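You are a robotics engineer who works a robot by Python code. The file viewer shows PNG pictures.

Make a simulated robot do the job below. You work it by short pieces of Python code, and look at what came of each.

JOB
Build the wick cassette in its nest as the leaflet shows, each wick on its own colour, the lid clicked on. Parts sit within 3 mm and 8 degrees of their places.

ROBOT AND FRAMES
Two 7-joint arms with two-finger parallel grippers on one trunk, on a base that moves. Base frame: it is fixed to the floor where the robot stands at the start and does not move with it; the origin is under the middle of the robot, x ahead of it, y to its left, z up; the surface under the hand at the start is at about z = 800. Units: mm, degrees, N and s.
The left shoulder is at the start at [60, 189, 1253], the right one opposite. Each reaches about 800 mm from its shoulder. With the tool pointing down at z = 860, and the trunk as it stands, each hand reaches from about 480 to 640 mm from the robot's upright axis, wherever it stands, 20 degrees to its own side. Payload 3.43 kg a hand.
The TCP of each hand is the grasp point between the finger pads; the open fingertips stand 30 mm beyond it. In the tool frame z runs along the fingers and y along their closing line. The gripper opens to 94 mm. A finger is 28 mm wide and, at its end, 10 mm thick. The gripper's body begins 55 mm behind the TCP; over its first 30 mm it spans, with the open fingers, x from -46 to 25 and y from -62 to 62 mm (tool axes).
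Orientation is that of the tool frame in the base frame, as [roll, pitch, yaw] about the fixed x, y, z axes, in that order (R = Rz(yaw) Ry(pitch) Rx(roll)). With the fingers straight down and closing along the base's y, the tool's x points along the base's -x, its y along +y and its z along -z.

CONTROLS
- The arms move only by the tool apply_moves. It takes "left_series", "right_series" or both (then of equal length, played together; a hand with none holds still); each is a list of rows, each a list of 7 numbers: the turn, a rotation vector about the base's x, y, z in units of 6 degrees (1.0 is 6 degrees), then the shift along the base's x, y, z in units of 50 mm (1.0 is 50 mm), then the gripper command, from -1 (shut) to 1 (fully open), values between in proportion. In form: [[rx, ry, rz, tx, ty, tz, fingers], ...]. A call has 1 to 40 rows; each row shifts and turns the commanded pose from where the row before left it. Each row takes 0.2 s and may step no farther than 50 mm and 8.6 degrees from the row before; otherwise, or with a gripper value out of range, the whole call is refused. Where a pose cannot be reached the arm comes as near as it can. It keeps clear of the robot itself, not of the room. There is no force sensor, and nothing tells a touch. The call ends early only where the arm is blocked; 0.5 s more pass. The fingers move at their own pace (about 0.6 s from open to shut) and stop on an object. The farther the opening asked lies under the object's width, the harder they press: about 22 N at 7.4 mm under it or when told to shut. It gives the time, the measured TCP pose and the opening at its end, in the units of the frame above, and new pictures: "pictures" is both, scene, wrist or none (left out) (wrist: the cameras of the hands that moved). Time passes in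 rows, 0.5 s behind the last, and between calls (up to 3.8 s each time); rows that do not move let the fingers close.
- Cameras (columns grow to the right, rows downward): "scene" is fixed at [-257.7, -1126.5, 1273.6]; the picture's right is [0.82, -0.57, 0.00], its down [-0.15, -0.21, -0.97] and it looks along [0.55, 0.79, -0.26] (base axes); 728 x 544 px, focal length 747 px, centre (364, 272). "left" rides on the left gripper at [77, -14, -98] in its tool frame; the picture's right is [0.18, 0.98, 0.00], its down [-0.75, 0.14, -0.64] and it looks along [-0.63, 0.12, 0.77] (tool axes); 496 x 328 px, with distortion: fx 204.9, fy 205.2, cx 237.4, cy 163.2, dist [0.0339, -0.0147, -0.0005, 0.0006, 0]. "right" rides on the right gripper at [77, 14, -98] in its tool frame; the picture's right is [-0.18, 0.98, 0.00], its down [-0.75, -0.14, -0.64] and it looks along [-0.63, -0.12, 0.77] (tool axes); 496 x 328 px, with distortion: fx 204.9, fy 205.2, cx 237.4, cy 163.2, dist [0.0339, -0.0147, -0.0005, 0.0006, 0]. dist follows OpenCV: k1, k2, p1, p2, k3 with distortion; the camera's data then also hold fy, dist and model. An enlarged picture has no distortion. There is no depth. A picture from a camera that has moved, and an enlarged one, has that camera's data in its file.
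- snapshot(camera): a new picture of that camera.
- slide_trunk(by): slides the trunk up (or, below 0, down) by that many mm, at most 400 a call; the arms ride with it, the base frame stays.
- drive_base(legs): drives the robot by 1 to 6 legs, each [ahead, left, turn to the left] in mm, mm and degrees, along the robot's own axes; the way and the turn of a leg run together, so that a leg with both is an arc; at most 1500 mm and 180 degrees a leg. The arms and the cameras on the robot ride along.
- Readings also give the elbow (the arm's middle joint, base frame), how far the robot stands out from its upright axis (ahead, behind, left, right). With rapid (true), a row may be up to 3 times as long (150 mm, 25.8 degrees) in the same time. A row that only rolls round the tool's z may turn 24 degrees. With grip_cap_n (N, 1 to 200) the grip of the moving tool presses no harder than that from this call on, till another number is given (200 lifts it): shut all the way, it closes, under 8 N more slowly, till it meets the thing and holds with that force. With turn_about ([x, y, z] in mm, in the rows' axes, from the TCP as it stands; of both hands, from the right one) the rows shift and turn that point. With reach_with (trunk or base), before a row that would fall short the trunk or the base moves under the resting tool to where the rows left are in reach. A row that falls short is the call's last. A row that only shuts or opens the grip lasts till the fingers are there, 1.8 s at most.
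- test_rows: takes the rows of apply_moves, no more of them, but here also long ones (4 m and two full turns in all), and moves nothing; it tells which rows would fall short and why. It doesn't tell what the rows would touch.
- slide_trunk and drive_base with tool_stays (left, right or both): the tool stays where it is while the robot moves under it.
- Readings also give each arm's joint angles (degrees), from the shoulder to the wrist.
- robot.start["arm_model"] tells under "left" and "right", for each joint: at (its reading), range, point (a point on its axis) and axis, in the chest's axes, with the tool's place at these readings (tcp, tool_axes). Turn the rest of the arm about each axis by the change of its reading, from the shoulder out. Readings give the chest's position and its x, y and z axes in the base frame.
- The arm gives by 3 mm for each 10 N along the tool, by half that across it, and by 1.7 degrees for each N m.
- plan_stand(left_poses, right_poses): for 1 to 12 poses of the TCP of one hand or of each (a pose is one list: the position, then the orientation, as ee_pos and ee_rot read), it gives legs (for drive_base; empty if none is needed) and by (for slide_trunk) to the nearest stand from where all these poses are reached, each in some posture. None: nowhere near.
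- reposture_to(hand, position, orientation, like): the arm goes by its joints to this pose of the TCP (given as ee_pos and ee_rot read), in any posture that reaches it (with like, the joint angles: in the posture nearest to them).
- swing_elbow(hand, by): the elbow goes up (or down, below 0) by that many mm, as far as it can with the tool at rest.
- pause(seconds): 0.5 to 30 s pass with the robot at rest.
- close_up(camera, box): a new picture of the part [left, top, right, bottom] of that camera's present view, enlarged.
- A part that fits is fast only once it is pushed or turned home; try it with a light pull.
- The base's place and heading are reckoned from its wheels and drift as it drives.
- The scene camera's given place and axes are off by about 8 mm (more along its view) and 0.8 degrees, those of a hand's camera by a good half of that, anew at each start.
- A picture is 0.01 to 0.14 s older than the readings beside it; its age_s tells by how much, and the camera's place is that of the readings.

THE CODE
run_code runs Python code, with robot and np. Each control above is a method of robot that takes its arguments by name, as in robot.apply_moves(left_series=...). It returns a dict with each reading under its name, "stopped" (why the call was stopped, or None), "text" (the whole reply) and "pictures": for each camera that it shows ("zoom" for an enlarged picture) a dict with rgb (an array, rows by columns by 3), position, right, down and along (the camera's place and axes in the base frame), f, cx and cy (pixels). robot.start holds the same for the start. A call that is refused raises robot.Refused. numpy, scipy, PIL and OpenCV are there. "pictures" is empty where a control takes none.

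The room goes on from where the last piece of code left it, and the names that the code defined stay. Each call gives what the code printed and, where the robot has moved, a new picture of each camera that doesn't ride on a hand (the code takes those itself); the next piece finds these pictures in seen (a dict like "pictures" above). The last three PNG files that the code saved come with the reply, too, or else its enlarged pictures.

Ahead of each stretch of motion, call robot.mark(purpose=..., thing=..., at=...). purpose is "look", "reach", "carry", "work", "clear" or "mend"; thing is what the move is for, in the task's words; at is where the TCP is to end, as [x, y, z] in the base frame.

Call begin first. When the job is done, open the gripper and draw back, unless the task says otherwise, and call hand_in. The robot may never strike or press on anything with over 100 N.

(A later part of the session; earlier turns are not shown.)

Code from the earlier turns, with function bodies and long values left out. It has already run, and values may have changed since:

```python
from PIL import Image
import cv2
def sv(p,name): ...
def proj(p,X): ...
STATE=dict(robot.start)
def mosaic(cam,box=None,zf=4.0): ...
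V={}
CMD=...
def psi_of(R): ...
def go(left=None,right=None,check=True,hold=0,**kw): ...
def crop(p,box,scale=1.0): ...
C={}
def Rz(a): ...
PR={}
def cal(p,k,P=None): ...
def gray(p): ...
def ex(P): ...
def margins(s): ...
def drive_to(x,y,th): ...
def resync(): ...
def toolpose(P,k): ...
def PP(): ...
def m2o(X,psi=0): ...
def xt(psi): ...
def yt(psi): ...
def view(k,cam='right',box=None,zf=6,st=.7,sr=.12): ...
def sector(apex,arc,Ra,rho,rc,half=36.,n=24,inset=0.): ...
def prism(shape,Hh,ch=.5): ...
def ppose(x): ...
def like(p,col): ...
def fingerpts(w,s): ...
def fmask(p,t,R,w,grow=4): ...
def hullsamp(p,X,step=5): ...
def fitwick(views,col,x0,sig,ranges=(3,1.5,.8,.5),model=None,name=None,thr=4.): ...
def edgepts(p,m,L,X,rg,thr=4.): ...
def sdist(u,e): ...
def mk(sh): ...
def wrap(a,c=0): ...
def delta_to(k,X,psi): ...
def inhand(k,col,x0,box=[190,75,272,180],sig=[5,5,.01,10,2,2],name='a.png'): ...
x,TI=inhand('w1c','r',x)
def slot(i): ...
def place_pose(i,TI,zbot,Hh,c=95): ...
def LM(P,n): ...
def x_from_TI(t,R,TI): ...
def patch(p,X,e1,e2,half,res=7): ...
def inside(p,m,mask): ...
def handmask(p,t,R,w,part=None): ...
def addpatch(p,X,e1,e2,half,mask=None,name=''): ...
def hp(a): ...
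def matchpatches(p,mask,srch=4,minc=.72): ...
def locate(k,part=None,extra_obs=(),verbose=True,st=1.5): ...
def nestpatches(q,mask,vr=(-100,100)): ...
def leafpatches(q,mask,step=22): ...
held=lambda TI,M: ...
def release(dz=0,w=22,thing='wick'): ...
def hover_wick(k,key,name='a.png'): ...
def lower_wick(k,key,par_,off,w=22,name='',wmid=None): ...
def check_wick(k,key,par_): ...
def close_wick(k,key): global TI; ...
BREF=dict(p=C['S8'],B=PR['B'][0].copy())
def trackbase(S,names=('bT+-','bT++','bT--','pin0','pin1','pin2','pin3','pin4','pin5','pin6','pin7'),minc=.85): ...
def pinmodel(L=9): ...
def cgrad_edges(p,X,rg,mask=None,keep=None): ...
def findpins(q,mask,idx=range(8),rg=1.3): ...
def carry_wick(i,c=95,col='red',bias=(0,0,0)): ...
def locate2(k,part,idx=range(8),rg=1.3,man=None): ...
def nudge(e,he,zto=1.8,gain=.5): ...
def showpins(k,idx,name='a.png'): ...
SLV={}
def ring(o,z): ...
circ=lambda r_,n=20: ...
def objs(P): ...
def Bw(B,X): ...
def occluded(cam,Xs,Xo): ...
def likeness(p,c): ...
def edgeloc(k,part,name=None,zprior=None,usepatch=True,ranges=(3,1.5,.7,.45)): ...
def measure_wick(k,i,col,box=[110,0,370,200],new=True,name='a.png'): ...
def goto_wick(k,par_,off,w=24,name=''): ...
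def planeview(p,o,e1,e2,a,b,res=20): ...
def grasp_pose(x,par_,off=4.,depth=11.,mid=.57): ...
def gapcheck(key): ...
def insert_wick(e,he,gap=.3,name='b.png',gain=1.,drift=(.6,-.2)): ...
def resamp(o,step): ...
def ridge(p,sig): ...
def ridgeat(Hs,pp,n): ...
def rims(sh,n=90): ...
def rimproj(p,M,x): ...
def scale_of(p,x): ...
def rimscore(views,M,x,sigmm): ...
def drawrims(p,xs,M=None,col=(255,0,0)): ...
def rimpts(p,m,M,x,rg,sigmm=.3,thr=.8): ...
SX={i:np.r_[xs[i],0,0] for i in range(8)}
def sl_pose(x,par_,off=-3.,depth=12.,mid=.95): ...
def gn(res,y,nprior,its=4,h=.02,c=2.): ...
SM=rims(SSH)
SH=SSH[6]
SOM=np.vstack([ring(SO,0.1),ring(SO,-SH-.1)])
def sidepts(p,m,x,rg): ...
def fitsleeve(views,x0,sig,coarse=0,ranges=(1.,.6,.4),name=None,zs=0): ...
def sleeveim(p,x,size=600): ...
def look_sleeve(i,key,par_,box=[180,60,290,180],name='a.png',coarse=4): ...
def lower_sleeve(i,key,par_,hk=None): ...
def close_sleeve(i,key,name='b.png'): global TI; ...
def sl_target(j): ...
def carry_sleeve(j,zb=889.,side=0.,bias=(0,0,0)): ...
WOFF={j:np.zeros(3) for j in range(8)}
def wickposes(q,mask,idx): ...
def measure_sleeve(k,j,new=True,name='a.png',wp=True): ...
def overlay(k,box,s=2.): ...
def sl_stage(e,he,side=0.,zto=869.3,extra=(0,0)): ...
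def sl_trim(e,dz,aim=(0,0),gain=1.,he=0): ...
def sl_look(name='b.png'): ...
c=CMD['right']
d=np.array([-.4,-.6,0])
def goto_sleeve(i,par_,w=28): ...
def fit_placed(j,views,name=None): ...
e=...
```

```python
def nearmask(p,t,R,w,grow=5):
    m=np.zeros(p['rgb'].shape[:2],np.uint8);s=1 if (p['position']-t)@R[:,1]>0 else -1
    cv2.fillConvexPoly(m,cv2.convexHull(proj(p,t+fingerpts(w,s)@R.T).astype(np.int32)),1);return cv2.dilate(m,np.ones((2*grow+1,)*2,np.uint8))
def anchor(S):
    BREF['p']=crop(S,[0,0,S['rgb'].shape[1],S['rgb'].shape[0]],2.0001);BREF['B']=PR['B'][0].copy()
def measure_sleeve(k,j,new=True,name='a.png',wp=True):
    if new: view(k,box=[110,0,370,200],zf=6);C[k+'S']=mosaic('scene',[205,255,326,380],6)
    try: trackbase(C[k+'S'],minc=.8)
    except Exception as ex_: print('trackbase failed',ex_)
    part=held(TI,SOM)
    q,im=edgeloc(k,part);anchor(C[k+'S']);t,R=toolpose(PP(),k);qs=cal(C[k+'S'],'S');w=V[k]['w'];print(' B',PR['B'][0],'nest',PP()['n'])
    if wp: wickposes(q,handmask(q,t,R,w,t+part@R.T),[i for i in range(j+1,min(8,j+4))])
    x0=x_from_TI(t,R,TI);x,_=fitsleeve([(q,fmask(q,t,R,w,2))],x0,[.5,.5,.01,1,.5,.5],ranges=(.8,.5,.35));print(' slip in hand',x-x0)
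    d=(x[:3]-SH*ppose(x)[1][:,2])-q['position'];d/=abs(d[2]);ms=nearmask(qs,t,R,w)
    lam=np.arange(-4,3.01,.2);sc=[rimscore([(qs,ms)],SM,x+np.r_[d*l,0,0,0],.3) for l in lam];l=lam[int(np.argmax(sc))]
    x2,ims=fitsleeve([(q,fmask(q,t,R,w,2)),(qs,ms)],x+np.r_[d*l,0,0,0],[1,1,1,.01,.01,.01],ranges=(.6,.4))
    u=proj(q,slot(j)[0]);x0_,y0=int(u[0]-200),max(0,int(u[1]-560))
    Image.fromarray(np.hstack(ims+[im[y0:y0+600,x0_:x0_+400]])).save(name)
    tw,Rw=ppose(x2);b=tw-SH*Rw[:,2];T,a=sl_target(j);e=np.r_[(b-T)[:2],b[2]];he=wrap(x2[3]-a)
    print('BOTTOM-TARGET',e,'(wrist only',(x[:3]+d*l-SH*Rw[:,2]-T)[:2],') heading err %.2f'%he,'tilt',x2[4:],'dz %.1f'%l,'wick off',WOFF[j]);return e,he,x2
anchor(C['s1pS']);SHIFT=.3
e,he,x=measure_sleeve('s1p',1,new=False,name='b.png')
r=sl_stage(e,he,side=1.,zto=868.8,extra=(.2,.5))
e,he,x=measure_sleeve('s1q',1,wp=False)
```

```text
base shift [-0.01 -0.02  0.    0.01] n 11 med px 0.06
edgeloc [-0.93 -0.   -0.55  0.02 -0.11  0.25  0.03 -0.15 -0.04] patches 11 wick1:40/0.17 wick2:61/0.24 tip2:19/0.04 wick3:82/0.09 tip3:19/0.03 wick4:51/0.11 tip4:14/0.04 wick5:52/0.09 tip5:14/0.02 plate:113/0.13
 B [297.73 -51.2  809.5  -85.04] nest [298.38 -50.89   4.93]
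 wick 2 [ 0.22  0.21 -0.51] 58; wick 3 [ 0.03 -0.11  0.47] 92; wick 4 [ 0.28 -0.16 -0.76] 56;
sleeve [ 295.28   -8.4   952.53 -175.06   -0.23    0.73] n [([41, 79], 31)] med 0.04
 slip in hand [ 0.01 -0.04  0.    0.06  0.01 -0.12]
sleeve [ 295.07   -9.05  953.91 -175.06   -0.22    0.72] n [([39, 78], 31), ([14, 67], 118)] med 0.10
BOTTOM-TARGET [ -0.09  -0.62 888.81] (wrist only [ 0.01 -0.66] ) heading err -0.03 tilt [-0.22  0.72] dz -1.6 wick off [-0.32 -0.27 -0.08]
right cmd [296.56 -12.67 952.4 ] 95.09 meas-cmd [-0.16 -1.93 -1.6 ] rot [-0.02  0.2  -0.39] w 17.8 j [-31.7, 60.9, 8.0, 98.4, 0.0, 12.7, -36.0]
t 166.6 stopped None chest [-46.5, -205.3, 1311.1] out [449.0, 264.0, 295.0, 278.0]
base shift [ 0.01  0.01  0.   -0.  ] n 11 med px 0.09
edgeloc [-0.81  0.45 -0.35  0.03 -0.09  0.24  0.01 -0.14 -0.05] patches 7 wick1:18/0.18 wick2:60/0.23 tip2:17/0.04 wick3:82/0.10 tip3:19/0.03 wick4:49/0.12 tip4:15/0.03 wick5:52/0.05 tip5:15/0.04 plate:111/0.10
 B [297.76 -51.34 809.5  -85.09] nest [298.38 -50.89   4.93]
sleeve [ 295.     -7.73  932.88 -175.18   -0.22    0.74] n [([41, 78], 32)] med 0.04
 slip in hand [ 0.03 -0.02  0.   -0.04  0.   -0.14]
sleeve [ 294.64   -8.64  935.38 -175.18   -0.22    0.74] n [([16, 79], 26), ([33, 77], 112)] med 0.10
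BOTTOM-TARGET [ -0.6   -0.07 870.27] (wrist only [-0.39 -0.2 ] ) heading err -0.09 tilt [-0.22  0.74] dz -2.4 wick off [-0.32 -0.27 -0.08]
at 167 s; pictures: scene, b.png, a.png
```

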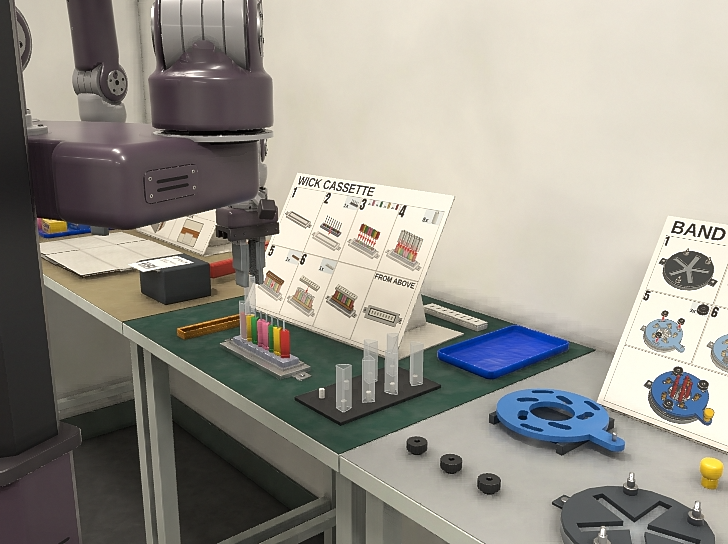

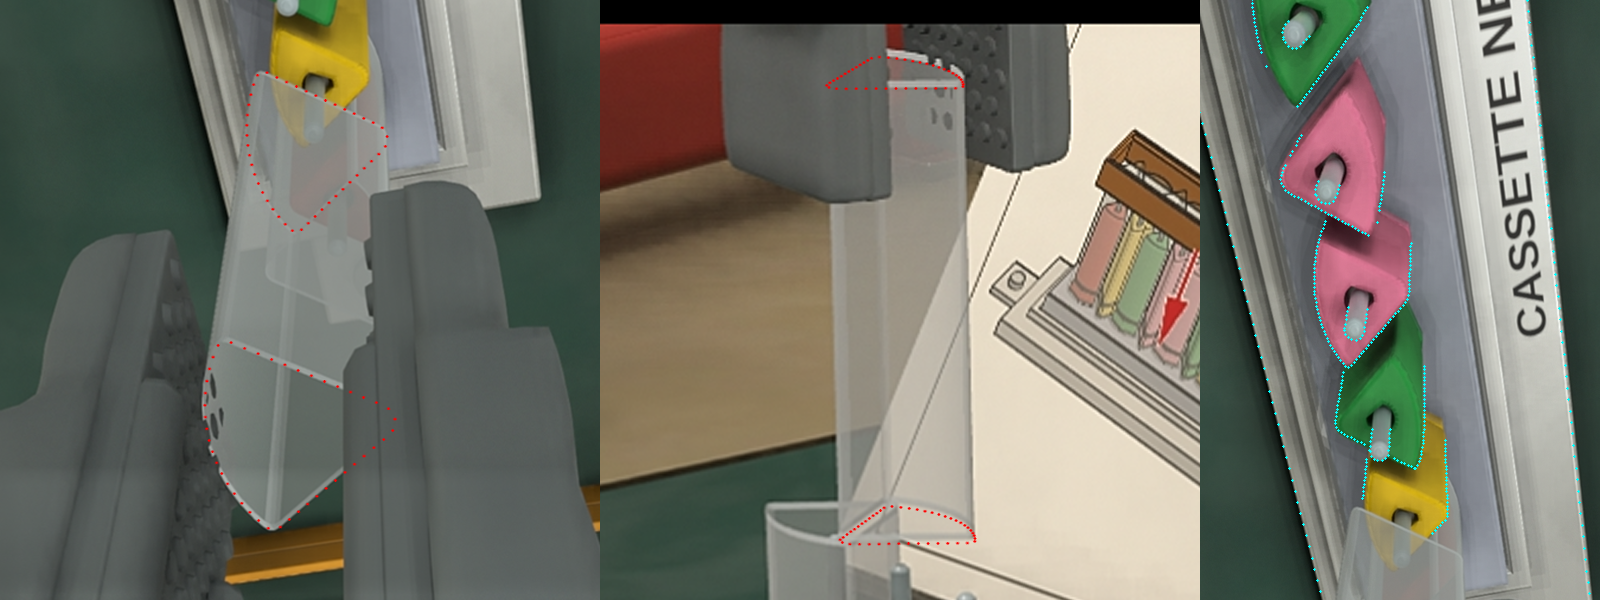

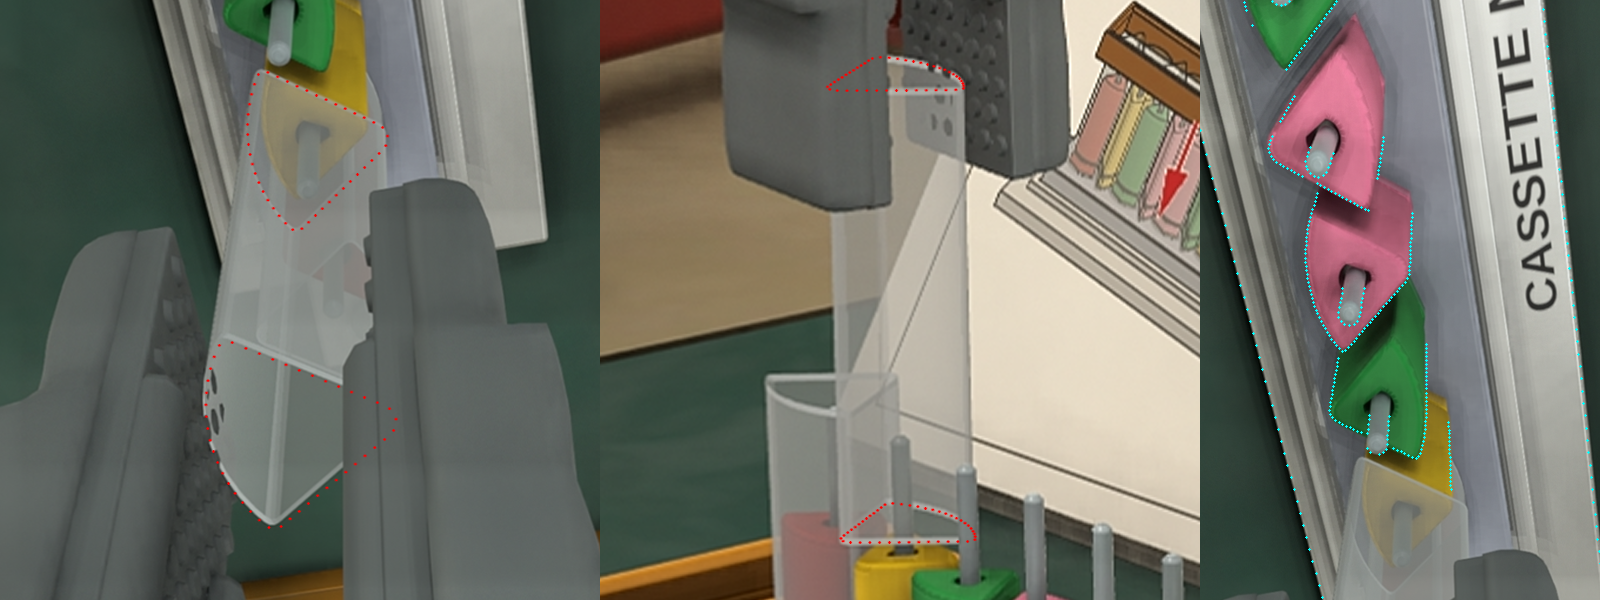

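```python
import inspect
def sl_down(e,zend=820.8,dxy=(0,0)):
    c=CMD['right'];p=c['p']+np.r_[dxy,0];ps=c['psi'];z=e[2]
    robot.mark(purpose='carry',thing='clear sleeve over its wick',at=list(map(float,p-[0,0,z-zend])))
    return go(right=[(p-[0,0,z-862.5],ps,0,2.7),(p-[0,0,z-830],ps,0,8.2),(p-[0,0,z-zend],ps,0,3.2)],ease=False)
sl_down(e,dxy=(.2,0));sl_look()
q=view('s1d',box=[110,0,370,200],zf=6);t,R=toolpose(PP(),'s1d');x0=x_from_TI(t,R,TI);x,_=fitsleeve([(q,fmask(q,t,R,V['s1d']['w'],2))],x0,[.5,.5,3,1,.5,.5],ranges=(.8,.5,.35),name='a.png');print(x,x-x0)
```

```text
right cmd [296.76 -12.67 902.92] 95.09 meas-cmd [ 1.34 -0.03 -0.22] rot [ 0.09  0.11 -0.28] w 17.9 j [-31.5, 68.8, 9.1, 92.0, 0.0, 10.0, -36.3]
t 169.0 stopped None chest [-46.5, -205.1, 1311.1] out [450.0, 264.0, 295.0, 278.0]
base shift [1.78 0.46 0.   0.02] n 3 med px 0.09
sleeve [ 298.37   -6.44  885.31 -175.08   -0.03    0.95] n [([16, 43], 21)] med 0.07
[ 298.37   -6.44  885.31 -175.08   -0.03    0.95] [0.32 0.1  0.35 0.19 0.12 0.08]
at 169 s; pictures: scene, b.png, a.png
```

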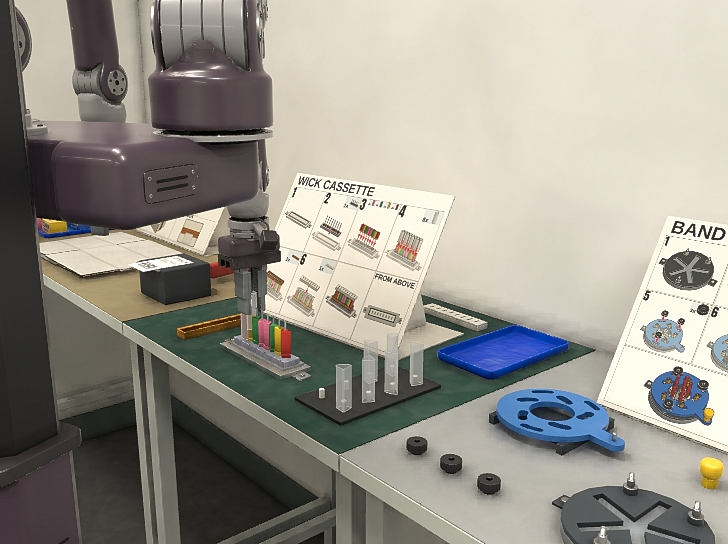

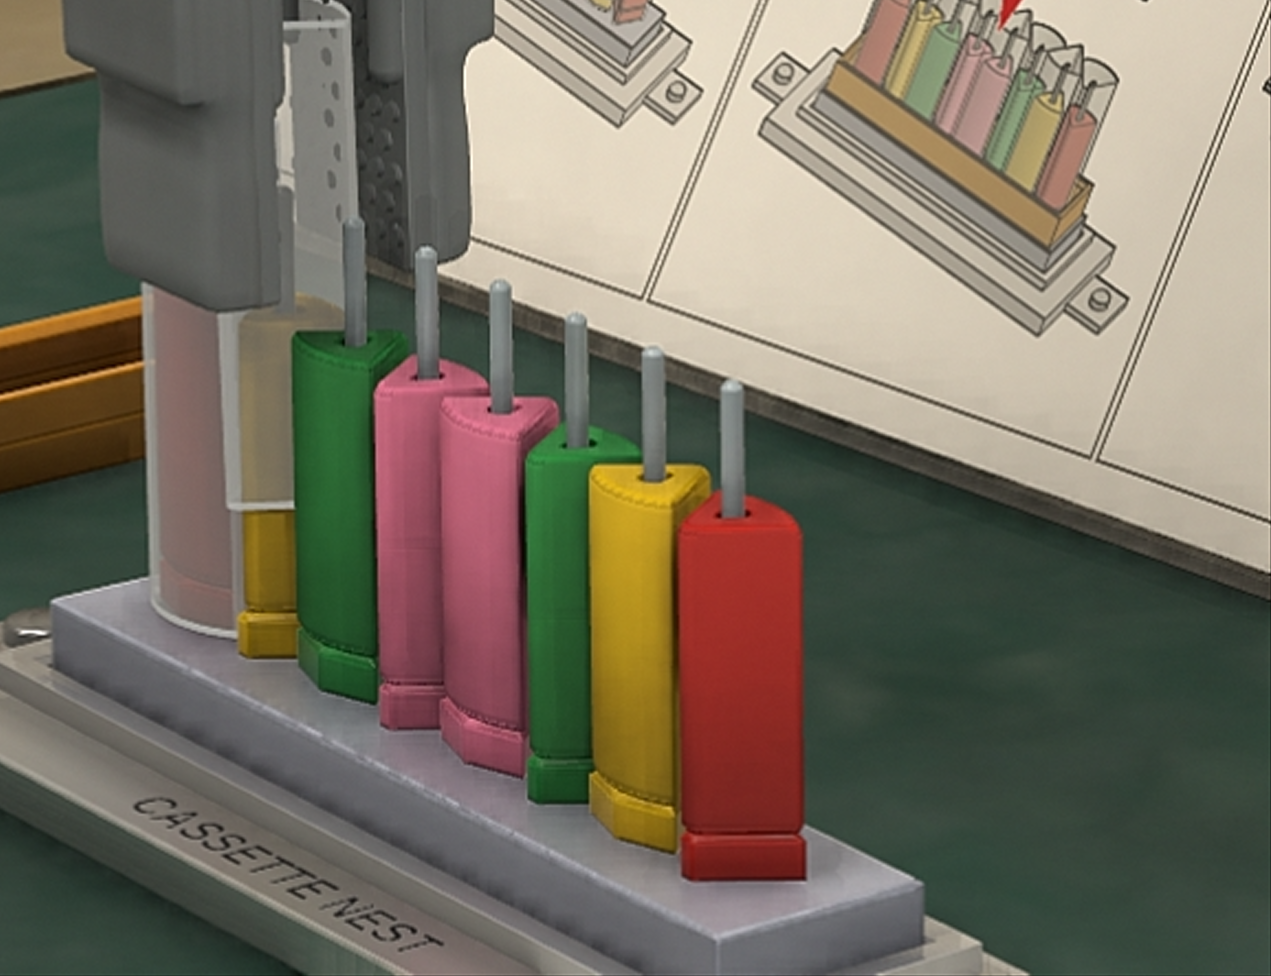

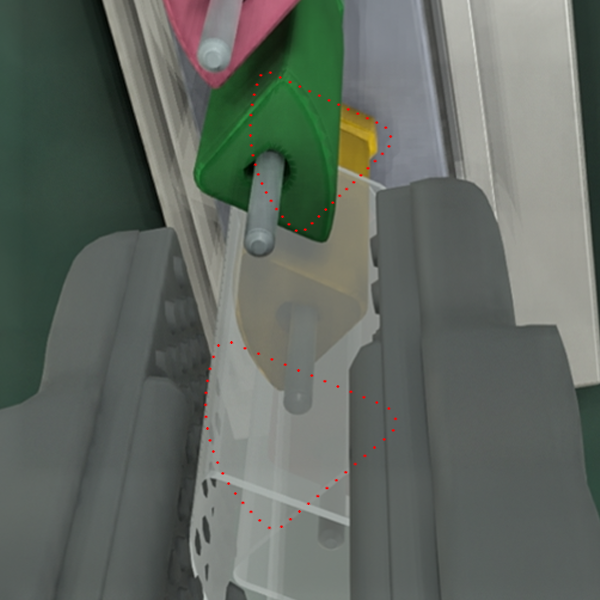

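```python
S=mosaic('scene',[205,255,326,380],6);C['s1dS']=S
qs=cal(S,'S');print('B',PR['B'][0],'nest',PP()['n'])
q=view('s1d',box=[110,0,370,328],zf=4);t,R=toolpose(PP(),'s1d');w=V['s1d']['w']
x0=x_from_TI(t,R,TI)
for dz in (16,18,20,22,24):
    x=x0+[0,0,dz,0,0,0];print(dz,rimscore([(qs,nearmask(qs,t,R,w))],SM,x,.5),rimscore([(q,fmask(q,t,R,w,2))],SM,x,.5))
sv(q,'a.png') if False else Image.fromarray(q['rgb']).save('a.png')
Image.fromarray(S['rgb']).resize((S['rgb'].shape[1]*2,S['rgb'].shape[0]*2),Image.LANCZOS).save('b.png')
```

```text
B [299.53 -50.88 809.5  -85.06] nest [298.38 -50.89   4.93]
16 0.5180975399303845 -0.006619039179977593
18 0.45512199691042843 -0.09079392717586111
20 0.006990749927053782 0.11208505627867466
22 0.5938174767556517 -0.47384212810783166
24 0.35946818909217665 -0.5019104611168435
at 169 s; pictures: a.png, b.png
```

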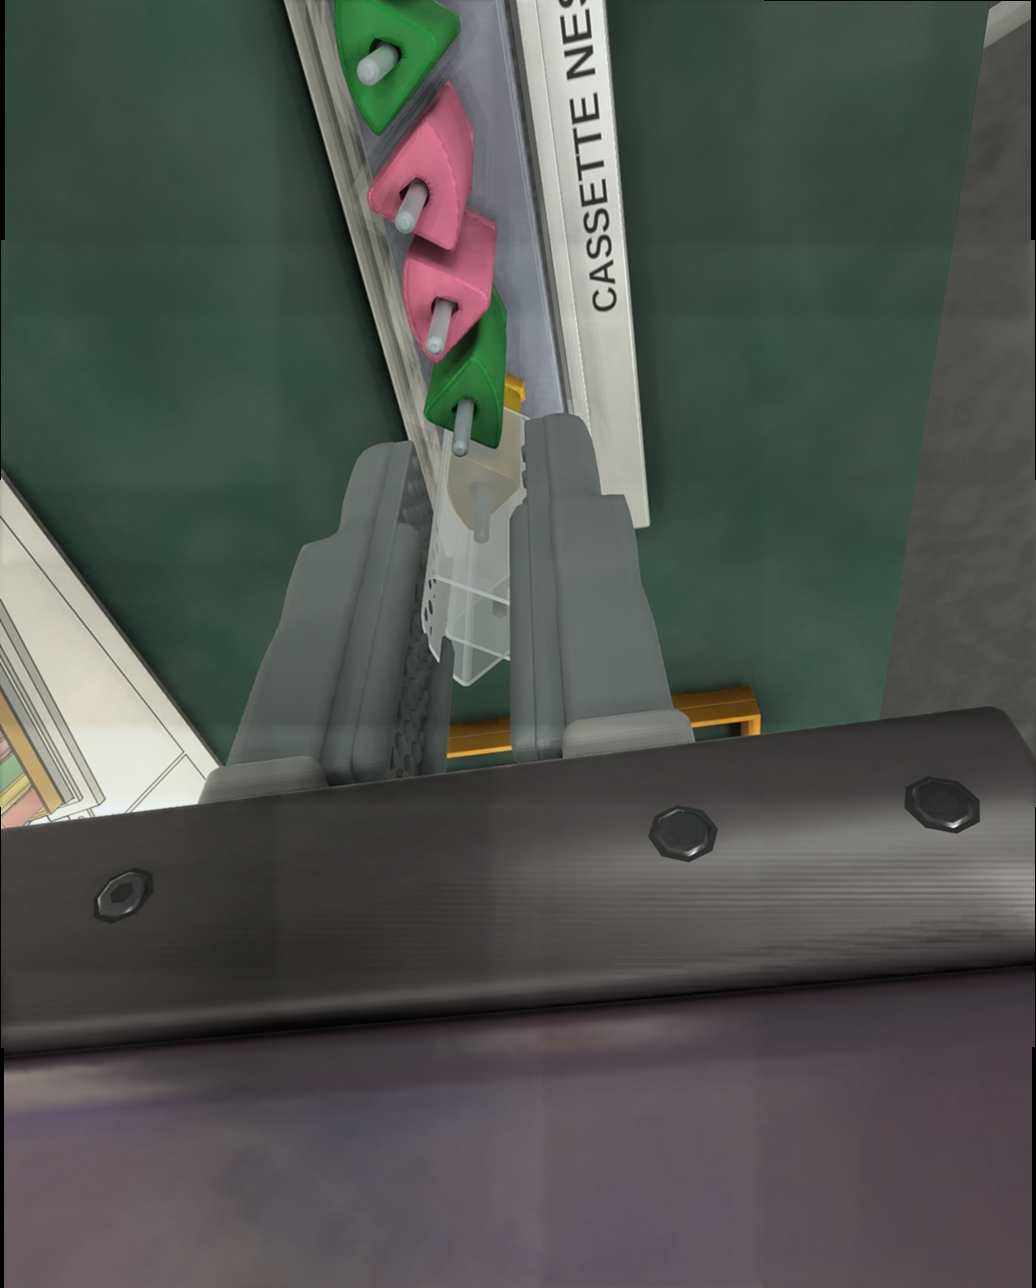

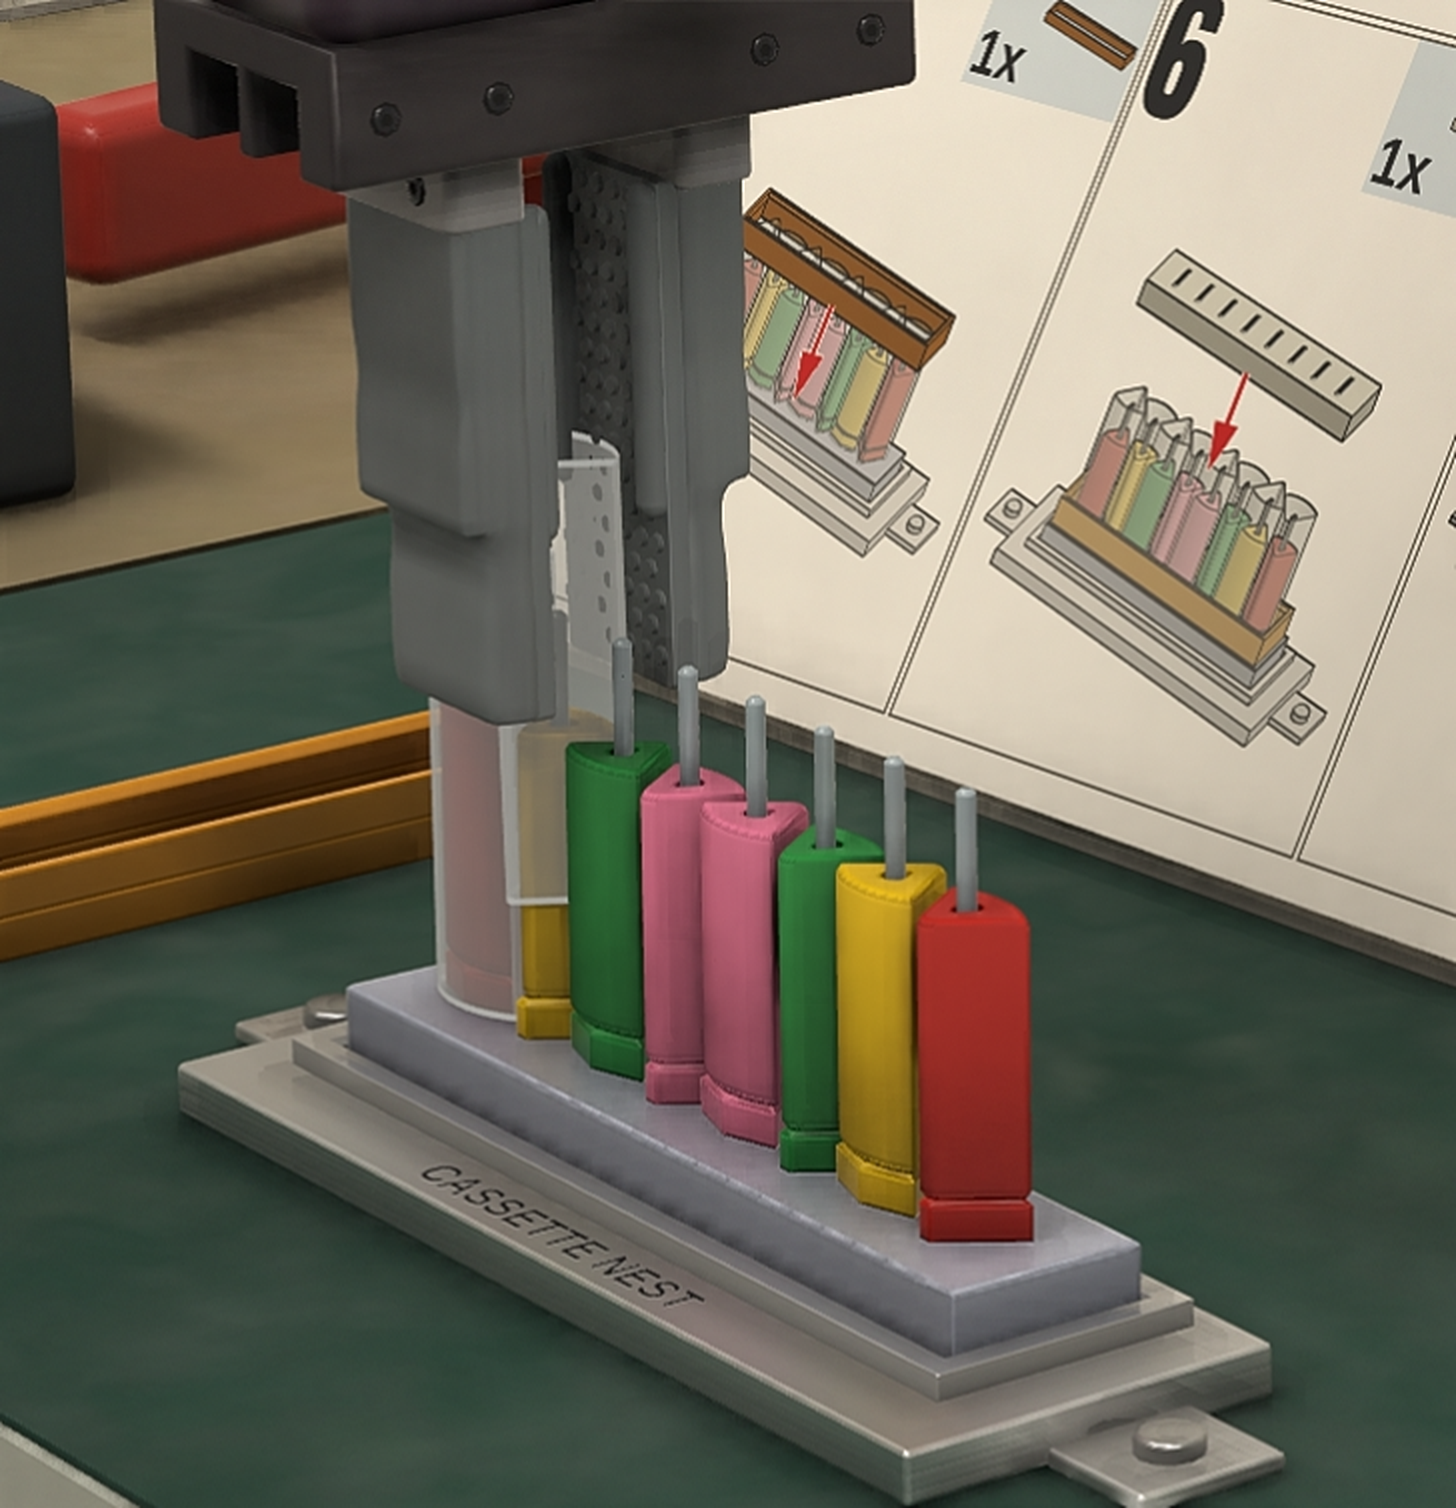

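```python
q=view('s1e',box=[150,50,330,200],zf=6);t,R=toolpose(PP(),'s1e');w=V['s1e']['w']
print('tool',t,psi_of(R),R[:,2])
ms=nearmask(qs,t,R,w);mq=fmask(q,t,R,w,2)
best=[]
for dz in np.arange(15,25,.5):
  for dx in (-1,-.5,0,.5,1):
    for dy in (-2,-1.5,-1,-.5,0,.5,1,1.5,2):
      x=x0+[dx,dy,dz,0,0,0]
      best.append((rimscore([(qs,ms),(q,mq)],SM,x,.4),dx,dy,dz))
best.sort(reverse=True);print(best[:6])
_,dx,dy,dz=best[0]
x,ims=fitsleeve([(q,mq),(qs,ms)],x0+[dx,dy,dz,0,0,0],[2,2,2,3,3,3],ranges=(1.,.7,.4))
Image.fromarray(np.hstack(ims)).save('a.png')
tw,Rw=ppose(x);print(x,x-x0,'bottom',tw-SH*Rw[:,2],'target',sl_target(1))
```

```text
tool [297.09 -10.8  903.27] 94.96349171260606 [-0.  0. -1.]
[(np.float64(2.4192217692678604), -1, 0.5, np.float64(21.5)), (np.float64(2.255472922054097), -1, 0, np.float64(22.0)), (np.float64(2.2400665929900834), -1, 0, np.float64(21.5)), (np.float64(2.121146415522743), 0, -0.5, np.float64(21.5)), (np.float64(2.010810592143101), -0.5, -0.5, np.float64(21.5)), (np.float64(1.9594612141787342), -1, -0.5, np.float64(22.0))]
sleeve [ 297.09   -6.46  906.86 -174.64   -0.31    1.14] n [([22, 31], 18), ([30, 26], 42)] med 0.08
[ 297.09   -6.46  906.86 -174.64   -0.31    1.14] [-0.96  0.07 21.89  0.63 -0.16  0.27] bottom [295.8   -6.81 841.76] target (array([296.16,  -8.36, 882.66]), np.float64(184.93559328078493))
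at 169 s; pictures: a.png
```

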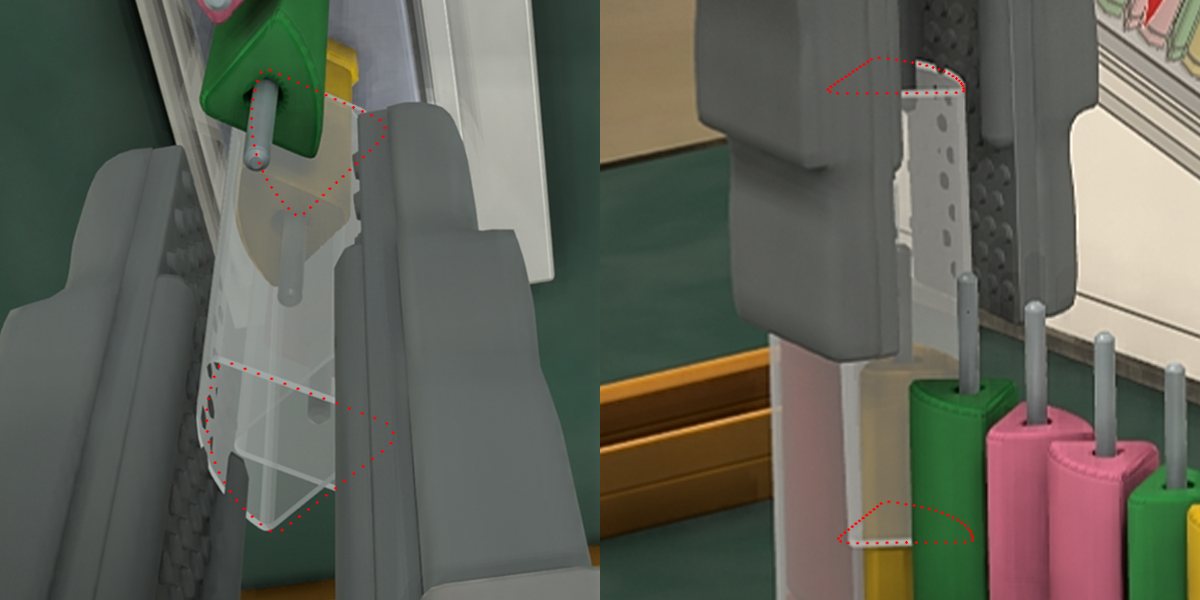

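```python
TI_old=TI
TI=(R.T@(tw-t),R.T@Rw)
try:
    e,he,x=measure_sleeve('s1f',1)
except Exception as ex_:
    import traceback;traceback.print_exc()
```

```text
base shift [1.77 0.45 0.   0.06] n 8 med px 6.46
edgeloc [-1.28 -0.35 -1.39 -0.13 -0.18  0.08  0.03 -0.56 -0.04] patches 3 wick2:40/0.19 wick3:78/0.18 tip3:22/0.37 wick4:43/0.21 tip4:13/0.33 wick5:74/0.17 tip5:15/0.16 plate:94/0.12
 B [299.56 -51.45 809.5  -85.07] nest [298.38 -50.89   4.93]
 wick 2 [ 0.21  0.16 -0.17] 32; wick 3 [-0.1  -0.31  0.16] 85; wick 4 [ 0.32 -0.25 -1.05] 50;
sleeve [ 295.88   -6.84  905.45 -174.72   -0.46    1.04] n [([20, 27], 18)] med 0.08
 slip in hand [ 0.08 -0.03  0.   -0.16 -0.01  0.09]
sleeve [ 295.61   -8.52  907.71 -174.72   -0.45    1.04] n [([17, 29], 16), ([32, 25], 19)] med 0.11
BOTTOM-TARGET [ -1.76  -0.12 842.61] (wrist only [-1.64  0.5 ] ) heading err 0.36 tilt [-0.45  1.04] dz -2.2 wick off [-0.32 -0.27 -0.08]
at 169 s; pictures: a.png
```

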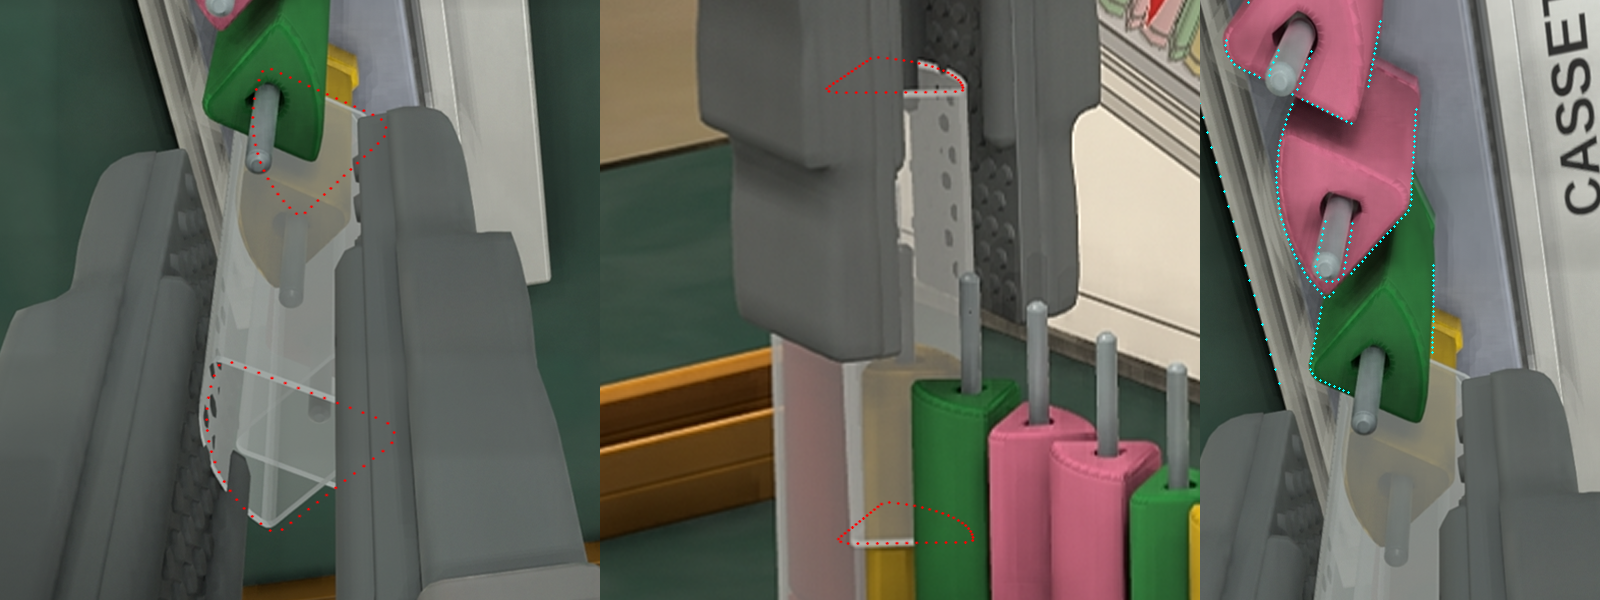

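```python
c=CMD['right']
robot.mark(purpose='mend',thing='clear sleeve over its wick',at=list(map(float,c['p']+[0,0,-5])))
go(right=[(c['p']+[-.2,0,-4.8],c['psi'],0,2.5)],ease=False)
release(0,23,'clear sleeve on its wick');sl_look()
q=view('s1r',box=[150,50,330,200],zf=6);Image.fromarray(q['rgb']).save('a.png')
```

```text
right cmd [296.56 -12.67 898.12] 95.09 meas-cmd [ 0.44 -1.23  0.98] rot [ 0.01 -0.1  -0.39] w 17.9 j [-31.7, 69.5, 9.2, 91.5, -1.0, 9.7, -35.2]
t 169.6 stopped None chest [-46.5, -205.3, 1311.1] out [449.0, 264.0, 295.0, 278.0]
right cmd [296.56 -12.67 898.12] 95.09 meas-cmd [ 0.34 -2.03 -0.52] rot [-0.09 -0.11 -0.28] w 22.7 j [-31.6, 69.7, 9.1, 91.3, -1.1, 10.0, -35.2]
t 170.6 stopped None chest [-46.5, -205.3, 1311.1] out [450.0, 264.0, 295.0, 278.0]
base shift [-0.72 -1.35  0.   -0.09] n 10 med px 2.54
at 171 s; pictures: scene, b.png, a.png
```

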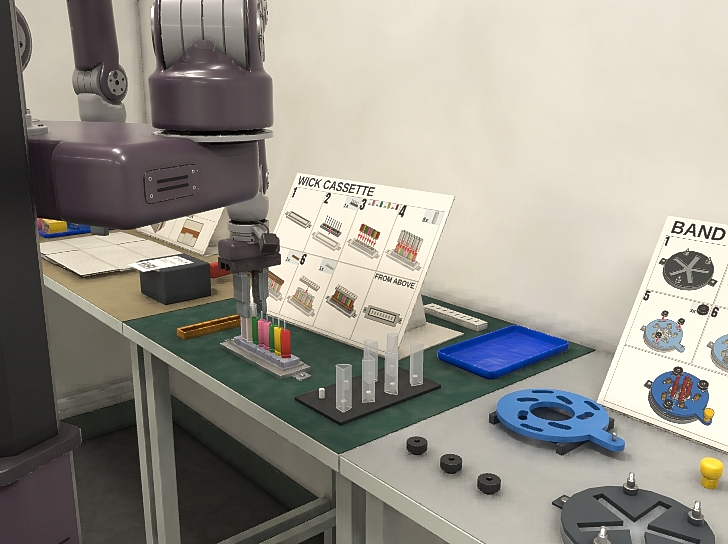

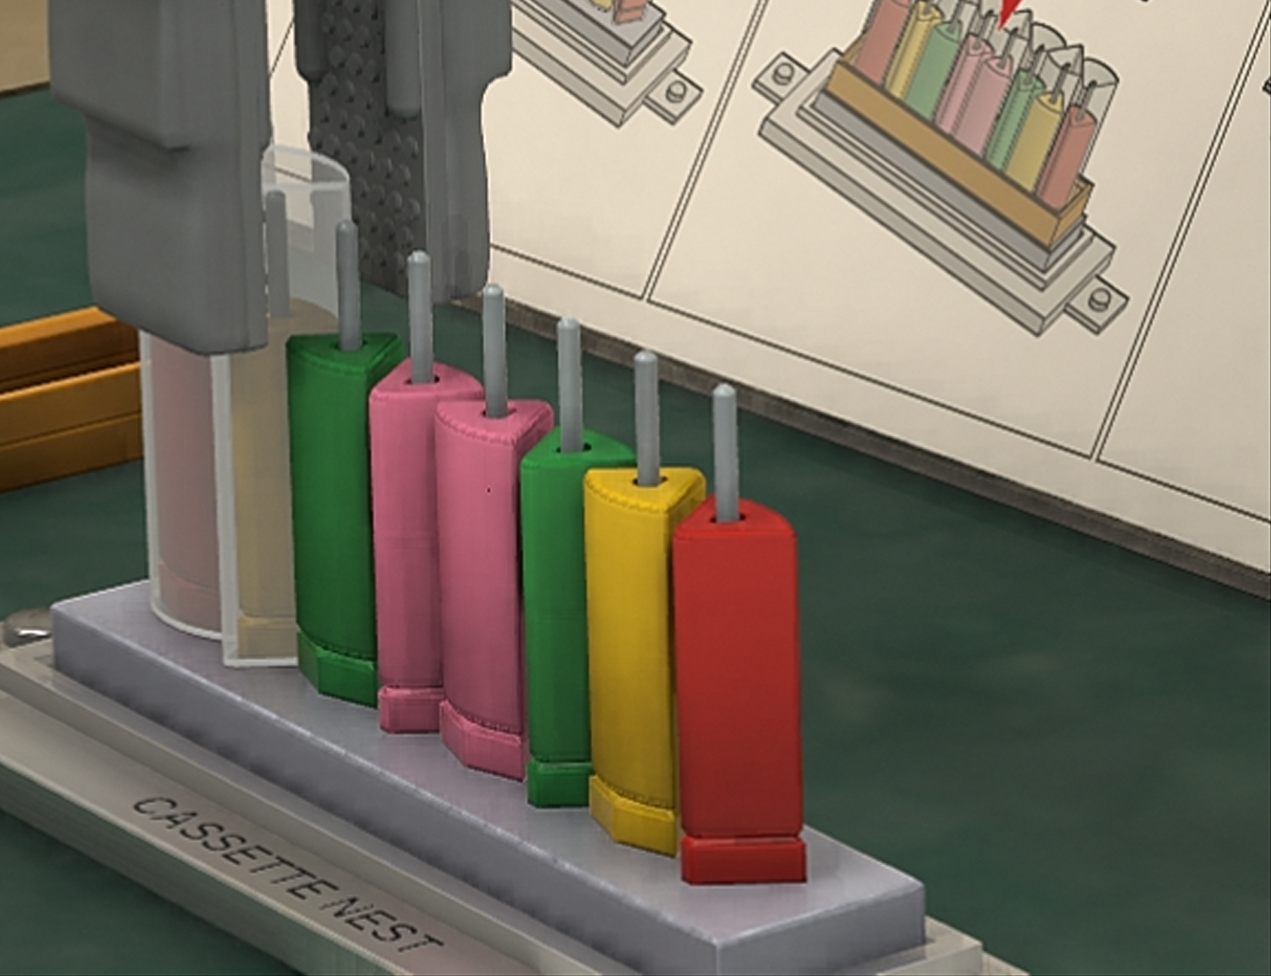

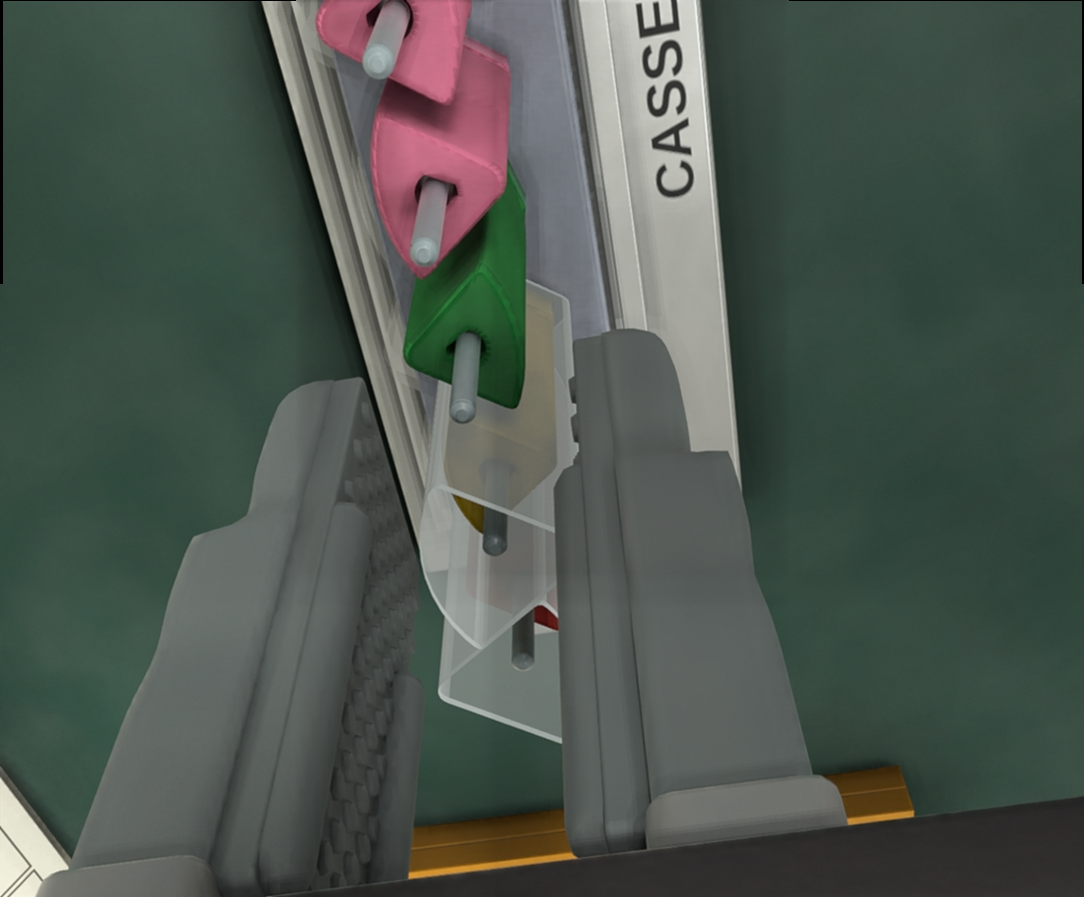

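```python
CMD['right']['w']=24.
goto_sleeve(3,-1);look_sleeve(3,'s2h',-1);sl_look()
```

```text
right cmd [ 334.39 -303.56  914.99] 24.36 meas-cmd [ 0.41  0.16 -0.99] rot [-0.08  0.18 -0.06] w 27.5 j [16.4, 55.8, 26.3, 115.1, -0.1, -17.1, -13.8]
t 174.3 stopped None chest [-46.7, -207.4, 1313.0] out [411.0, 264.0, 294.0, 330.0]
sleeve [ 337.28 -299.04  871.48  -65.28   -0.      0.  ] n [([88, 79], 62)] med 0.08
MID IN TOOL [-3.71 -0.21 43.23] yaw 0.26
base shift [-0.79 -1.48  0.   -0.12] n 6 med px 5.05
at 174 s; pictures: scene, a.png, b.png
```

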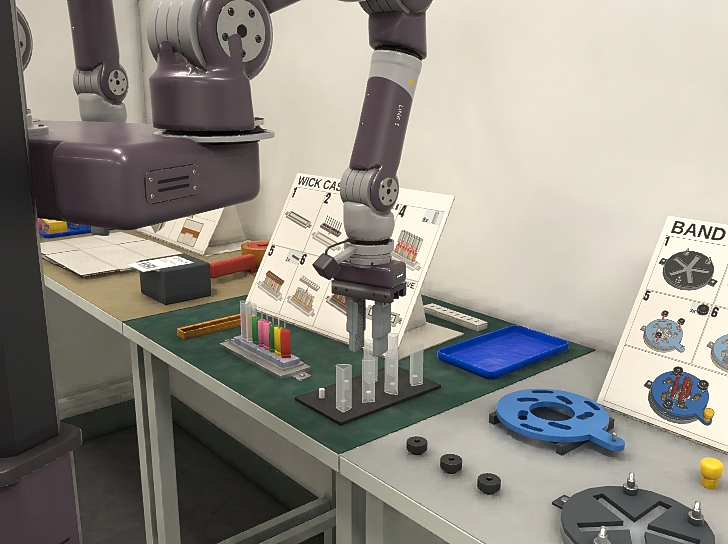

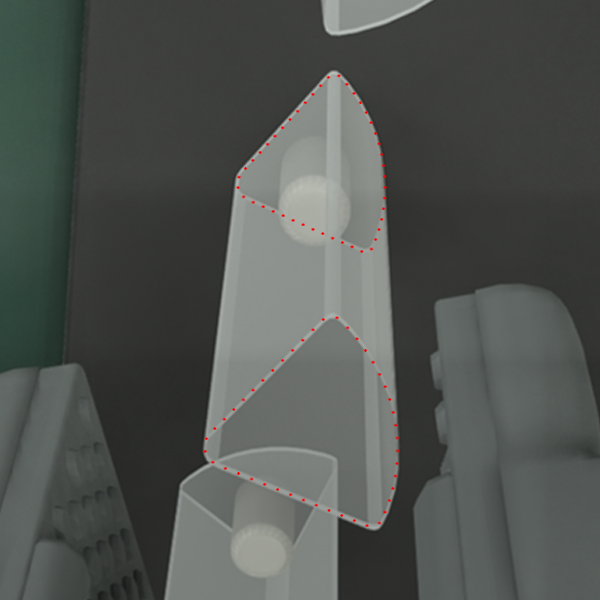

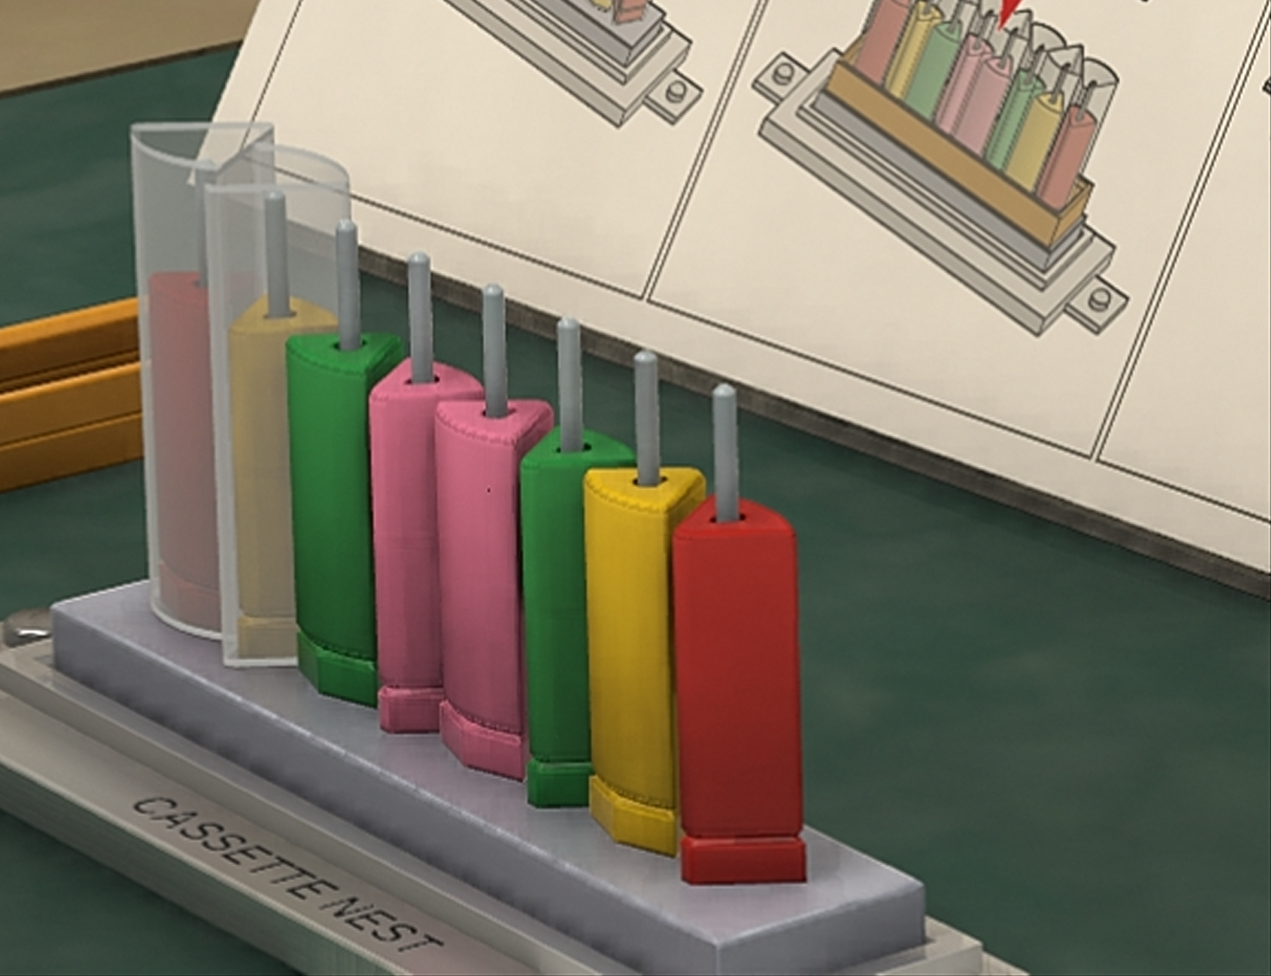

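```python
print(PR['B'])
e=lower_sleeve(3,'s2',-1)
if abs(e[1])<1.2: close_sleeve(3,'s2')
```

```text
[array([298.77, -52.93, 809.5 , -85.19]), array([299.2, -50.8, 806.7, -85.1]), array([1000., 1000., 1000., 1000.])]
right cmd [ 334.99 -303.53  889.74] 24.62 meas-cmd [ 0.51 -2.57 -1.24] rot [ 0.01  0.22 -0.32] w 27.5 j [16.8, 60.7, 26.9, 110.5, -0.1, -18.1, -14.1]
t 175.3 stopped None chest [-46.7, -207.5, 1313.0] out [416.0, 264.0, 294.0, 334.0]
sleeve [ 336.03 -300.87  871.48  -65.3    -0.01    0.  ] n [([89, 77], 64)] med 0.08
MID IN TOOL [-2.34  1.21 17.28] yaw 0.24
at 175 s; pictures: scene, a.png
```

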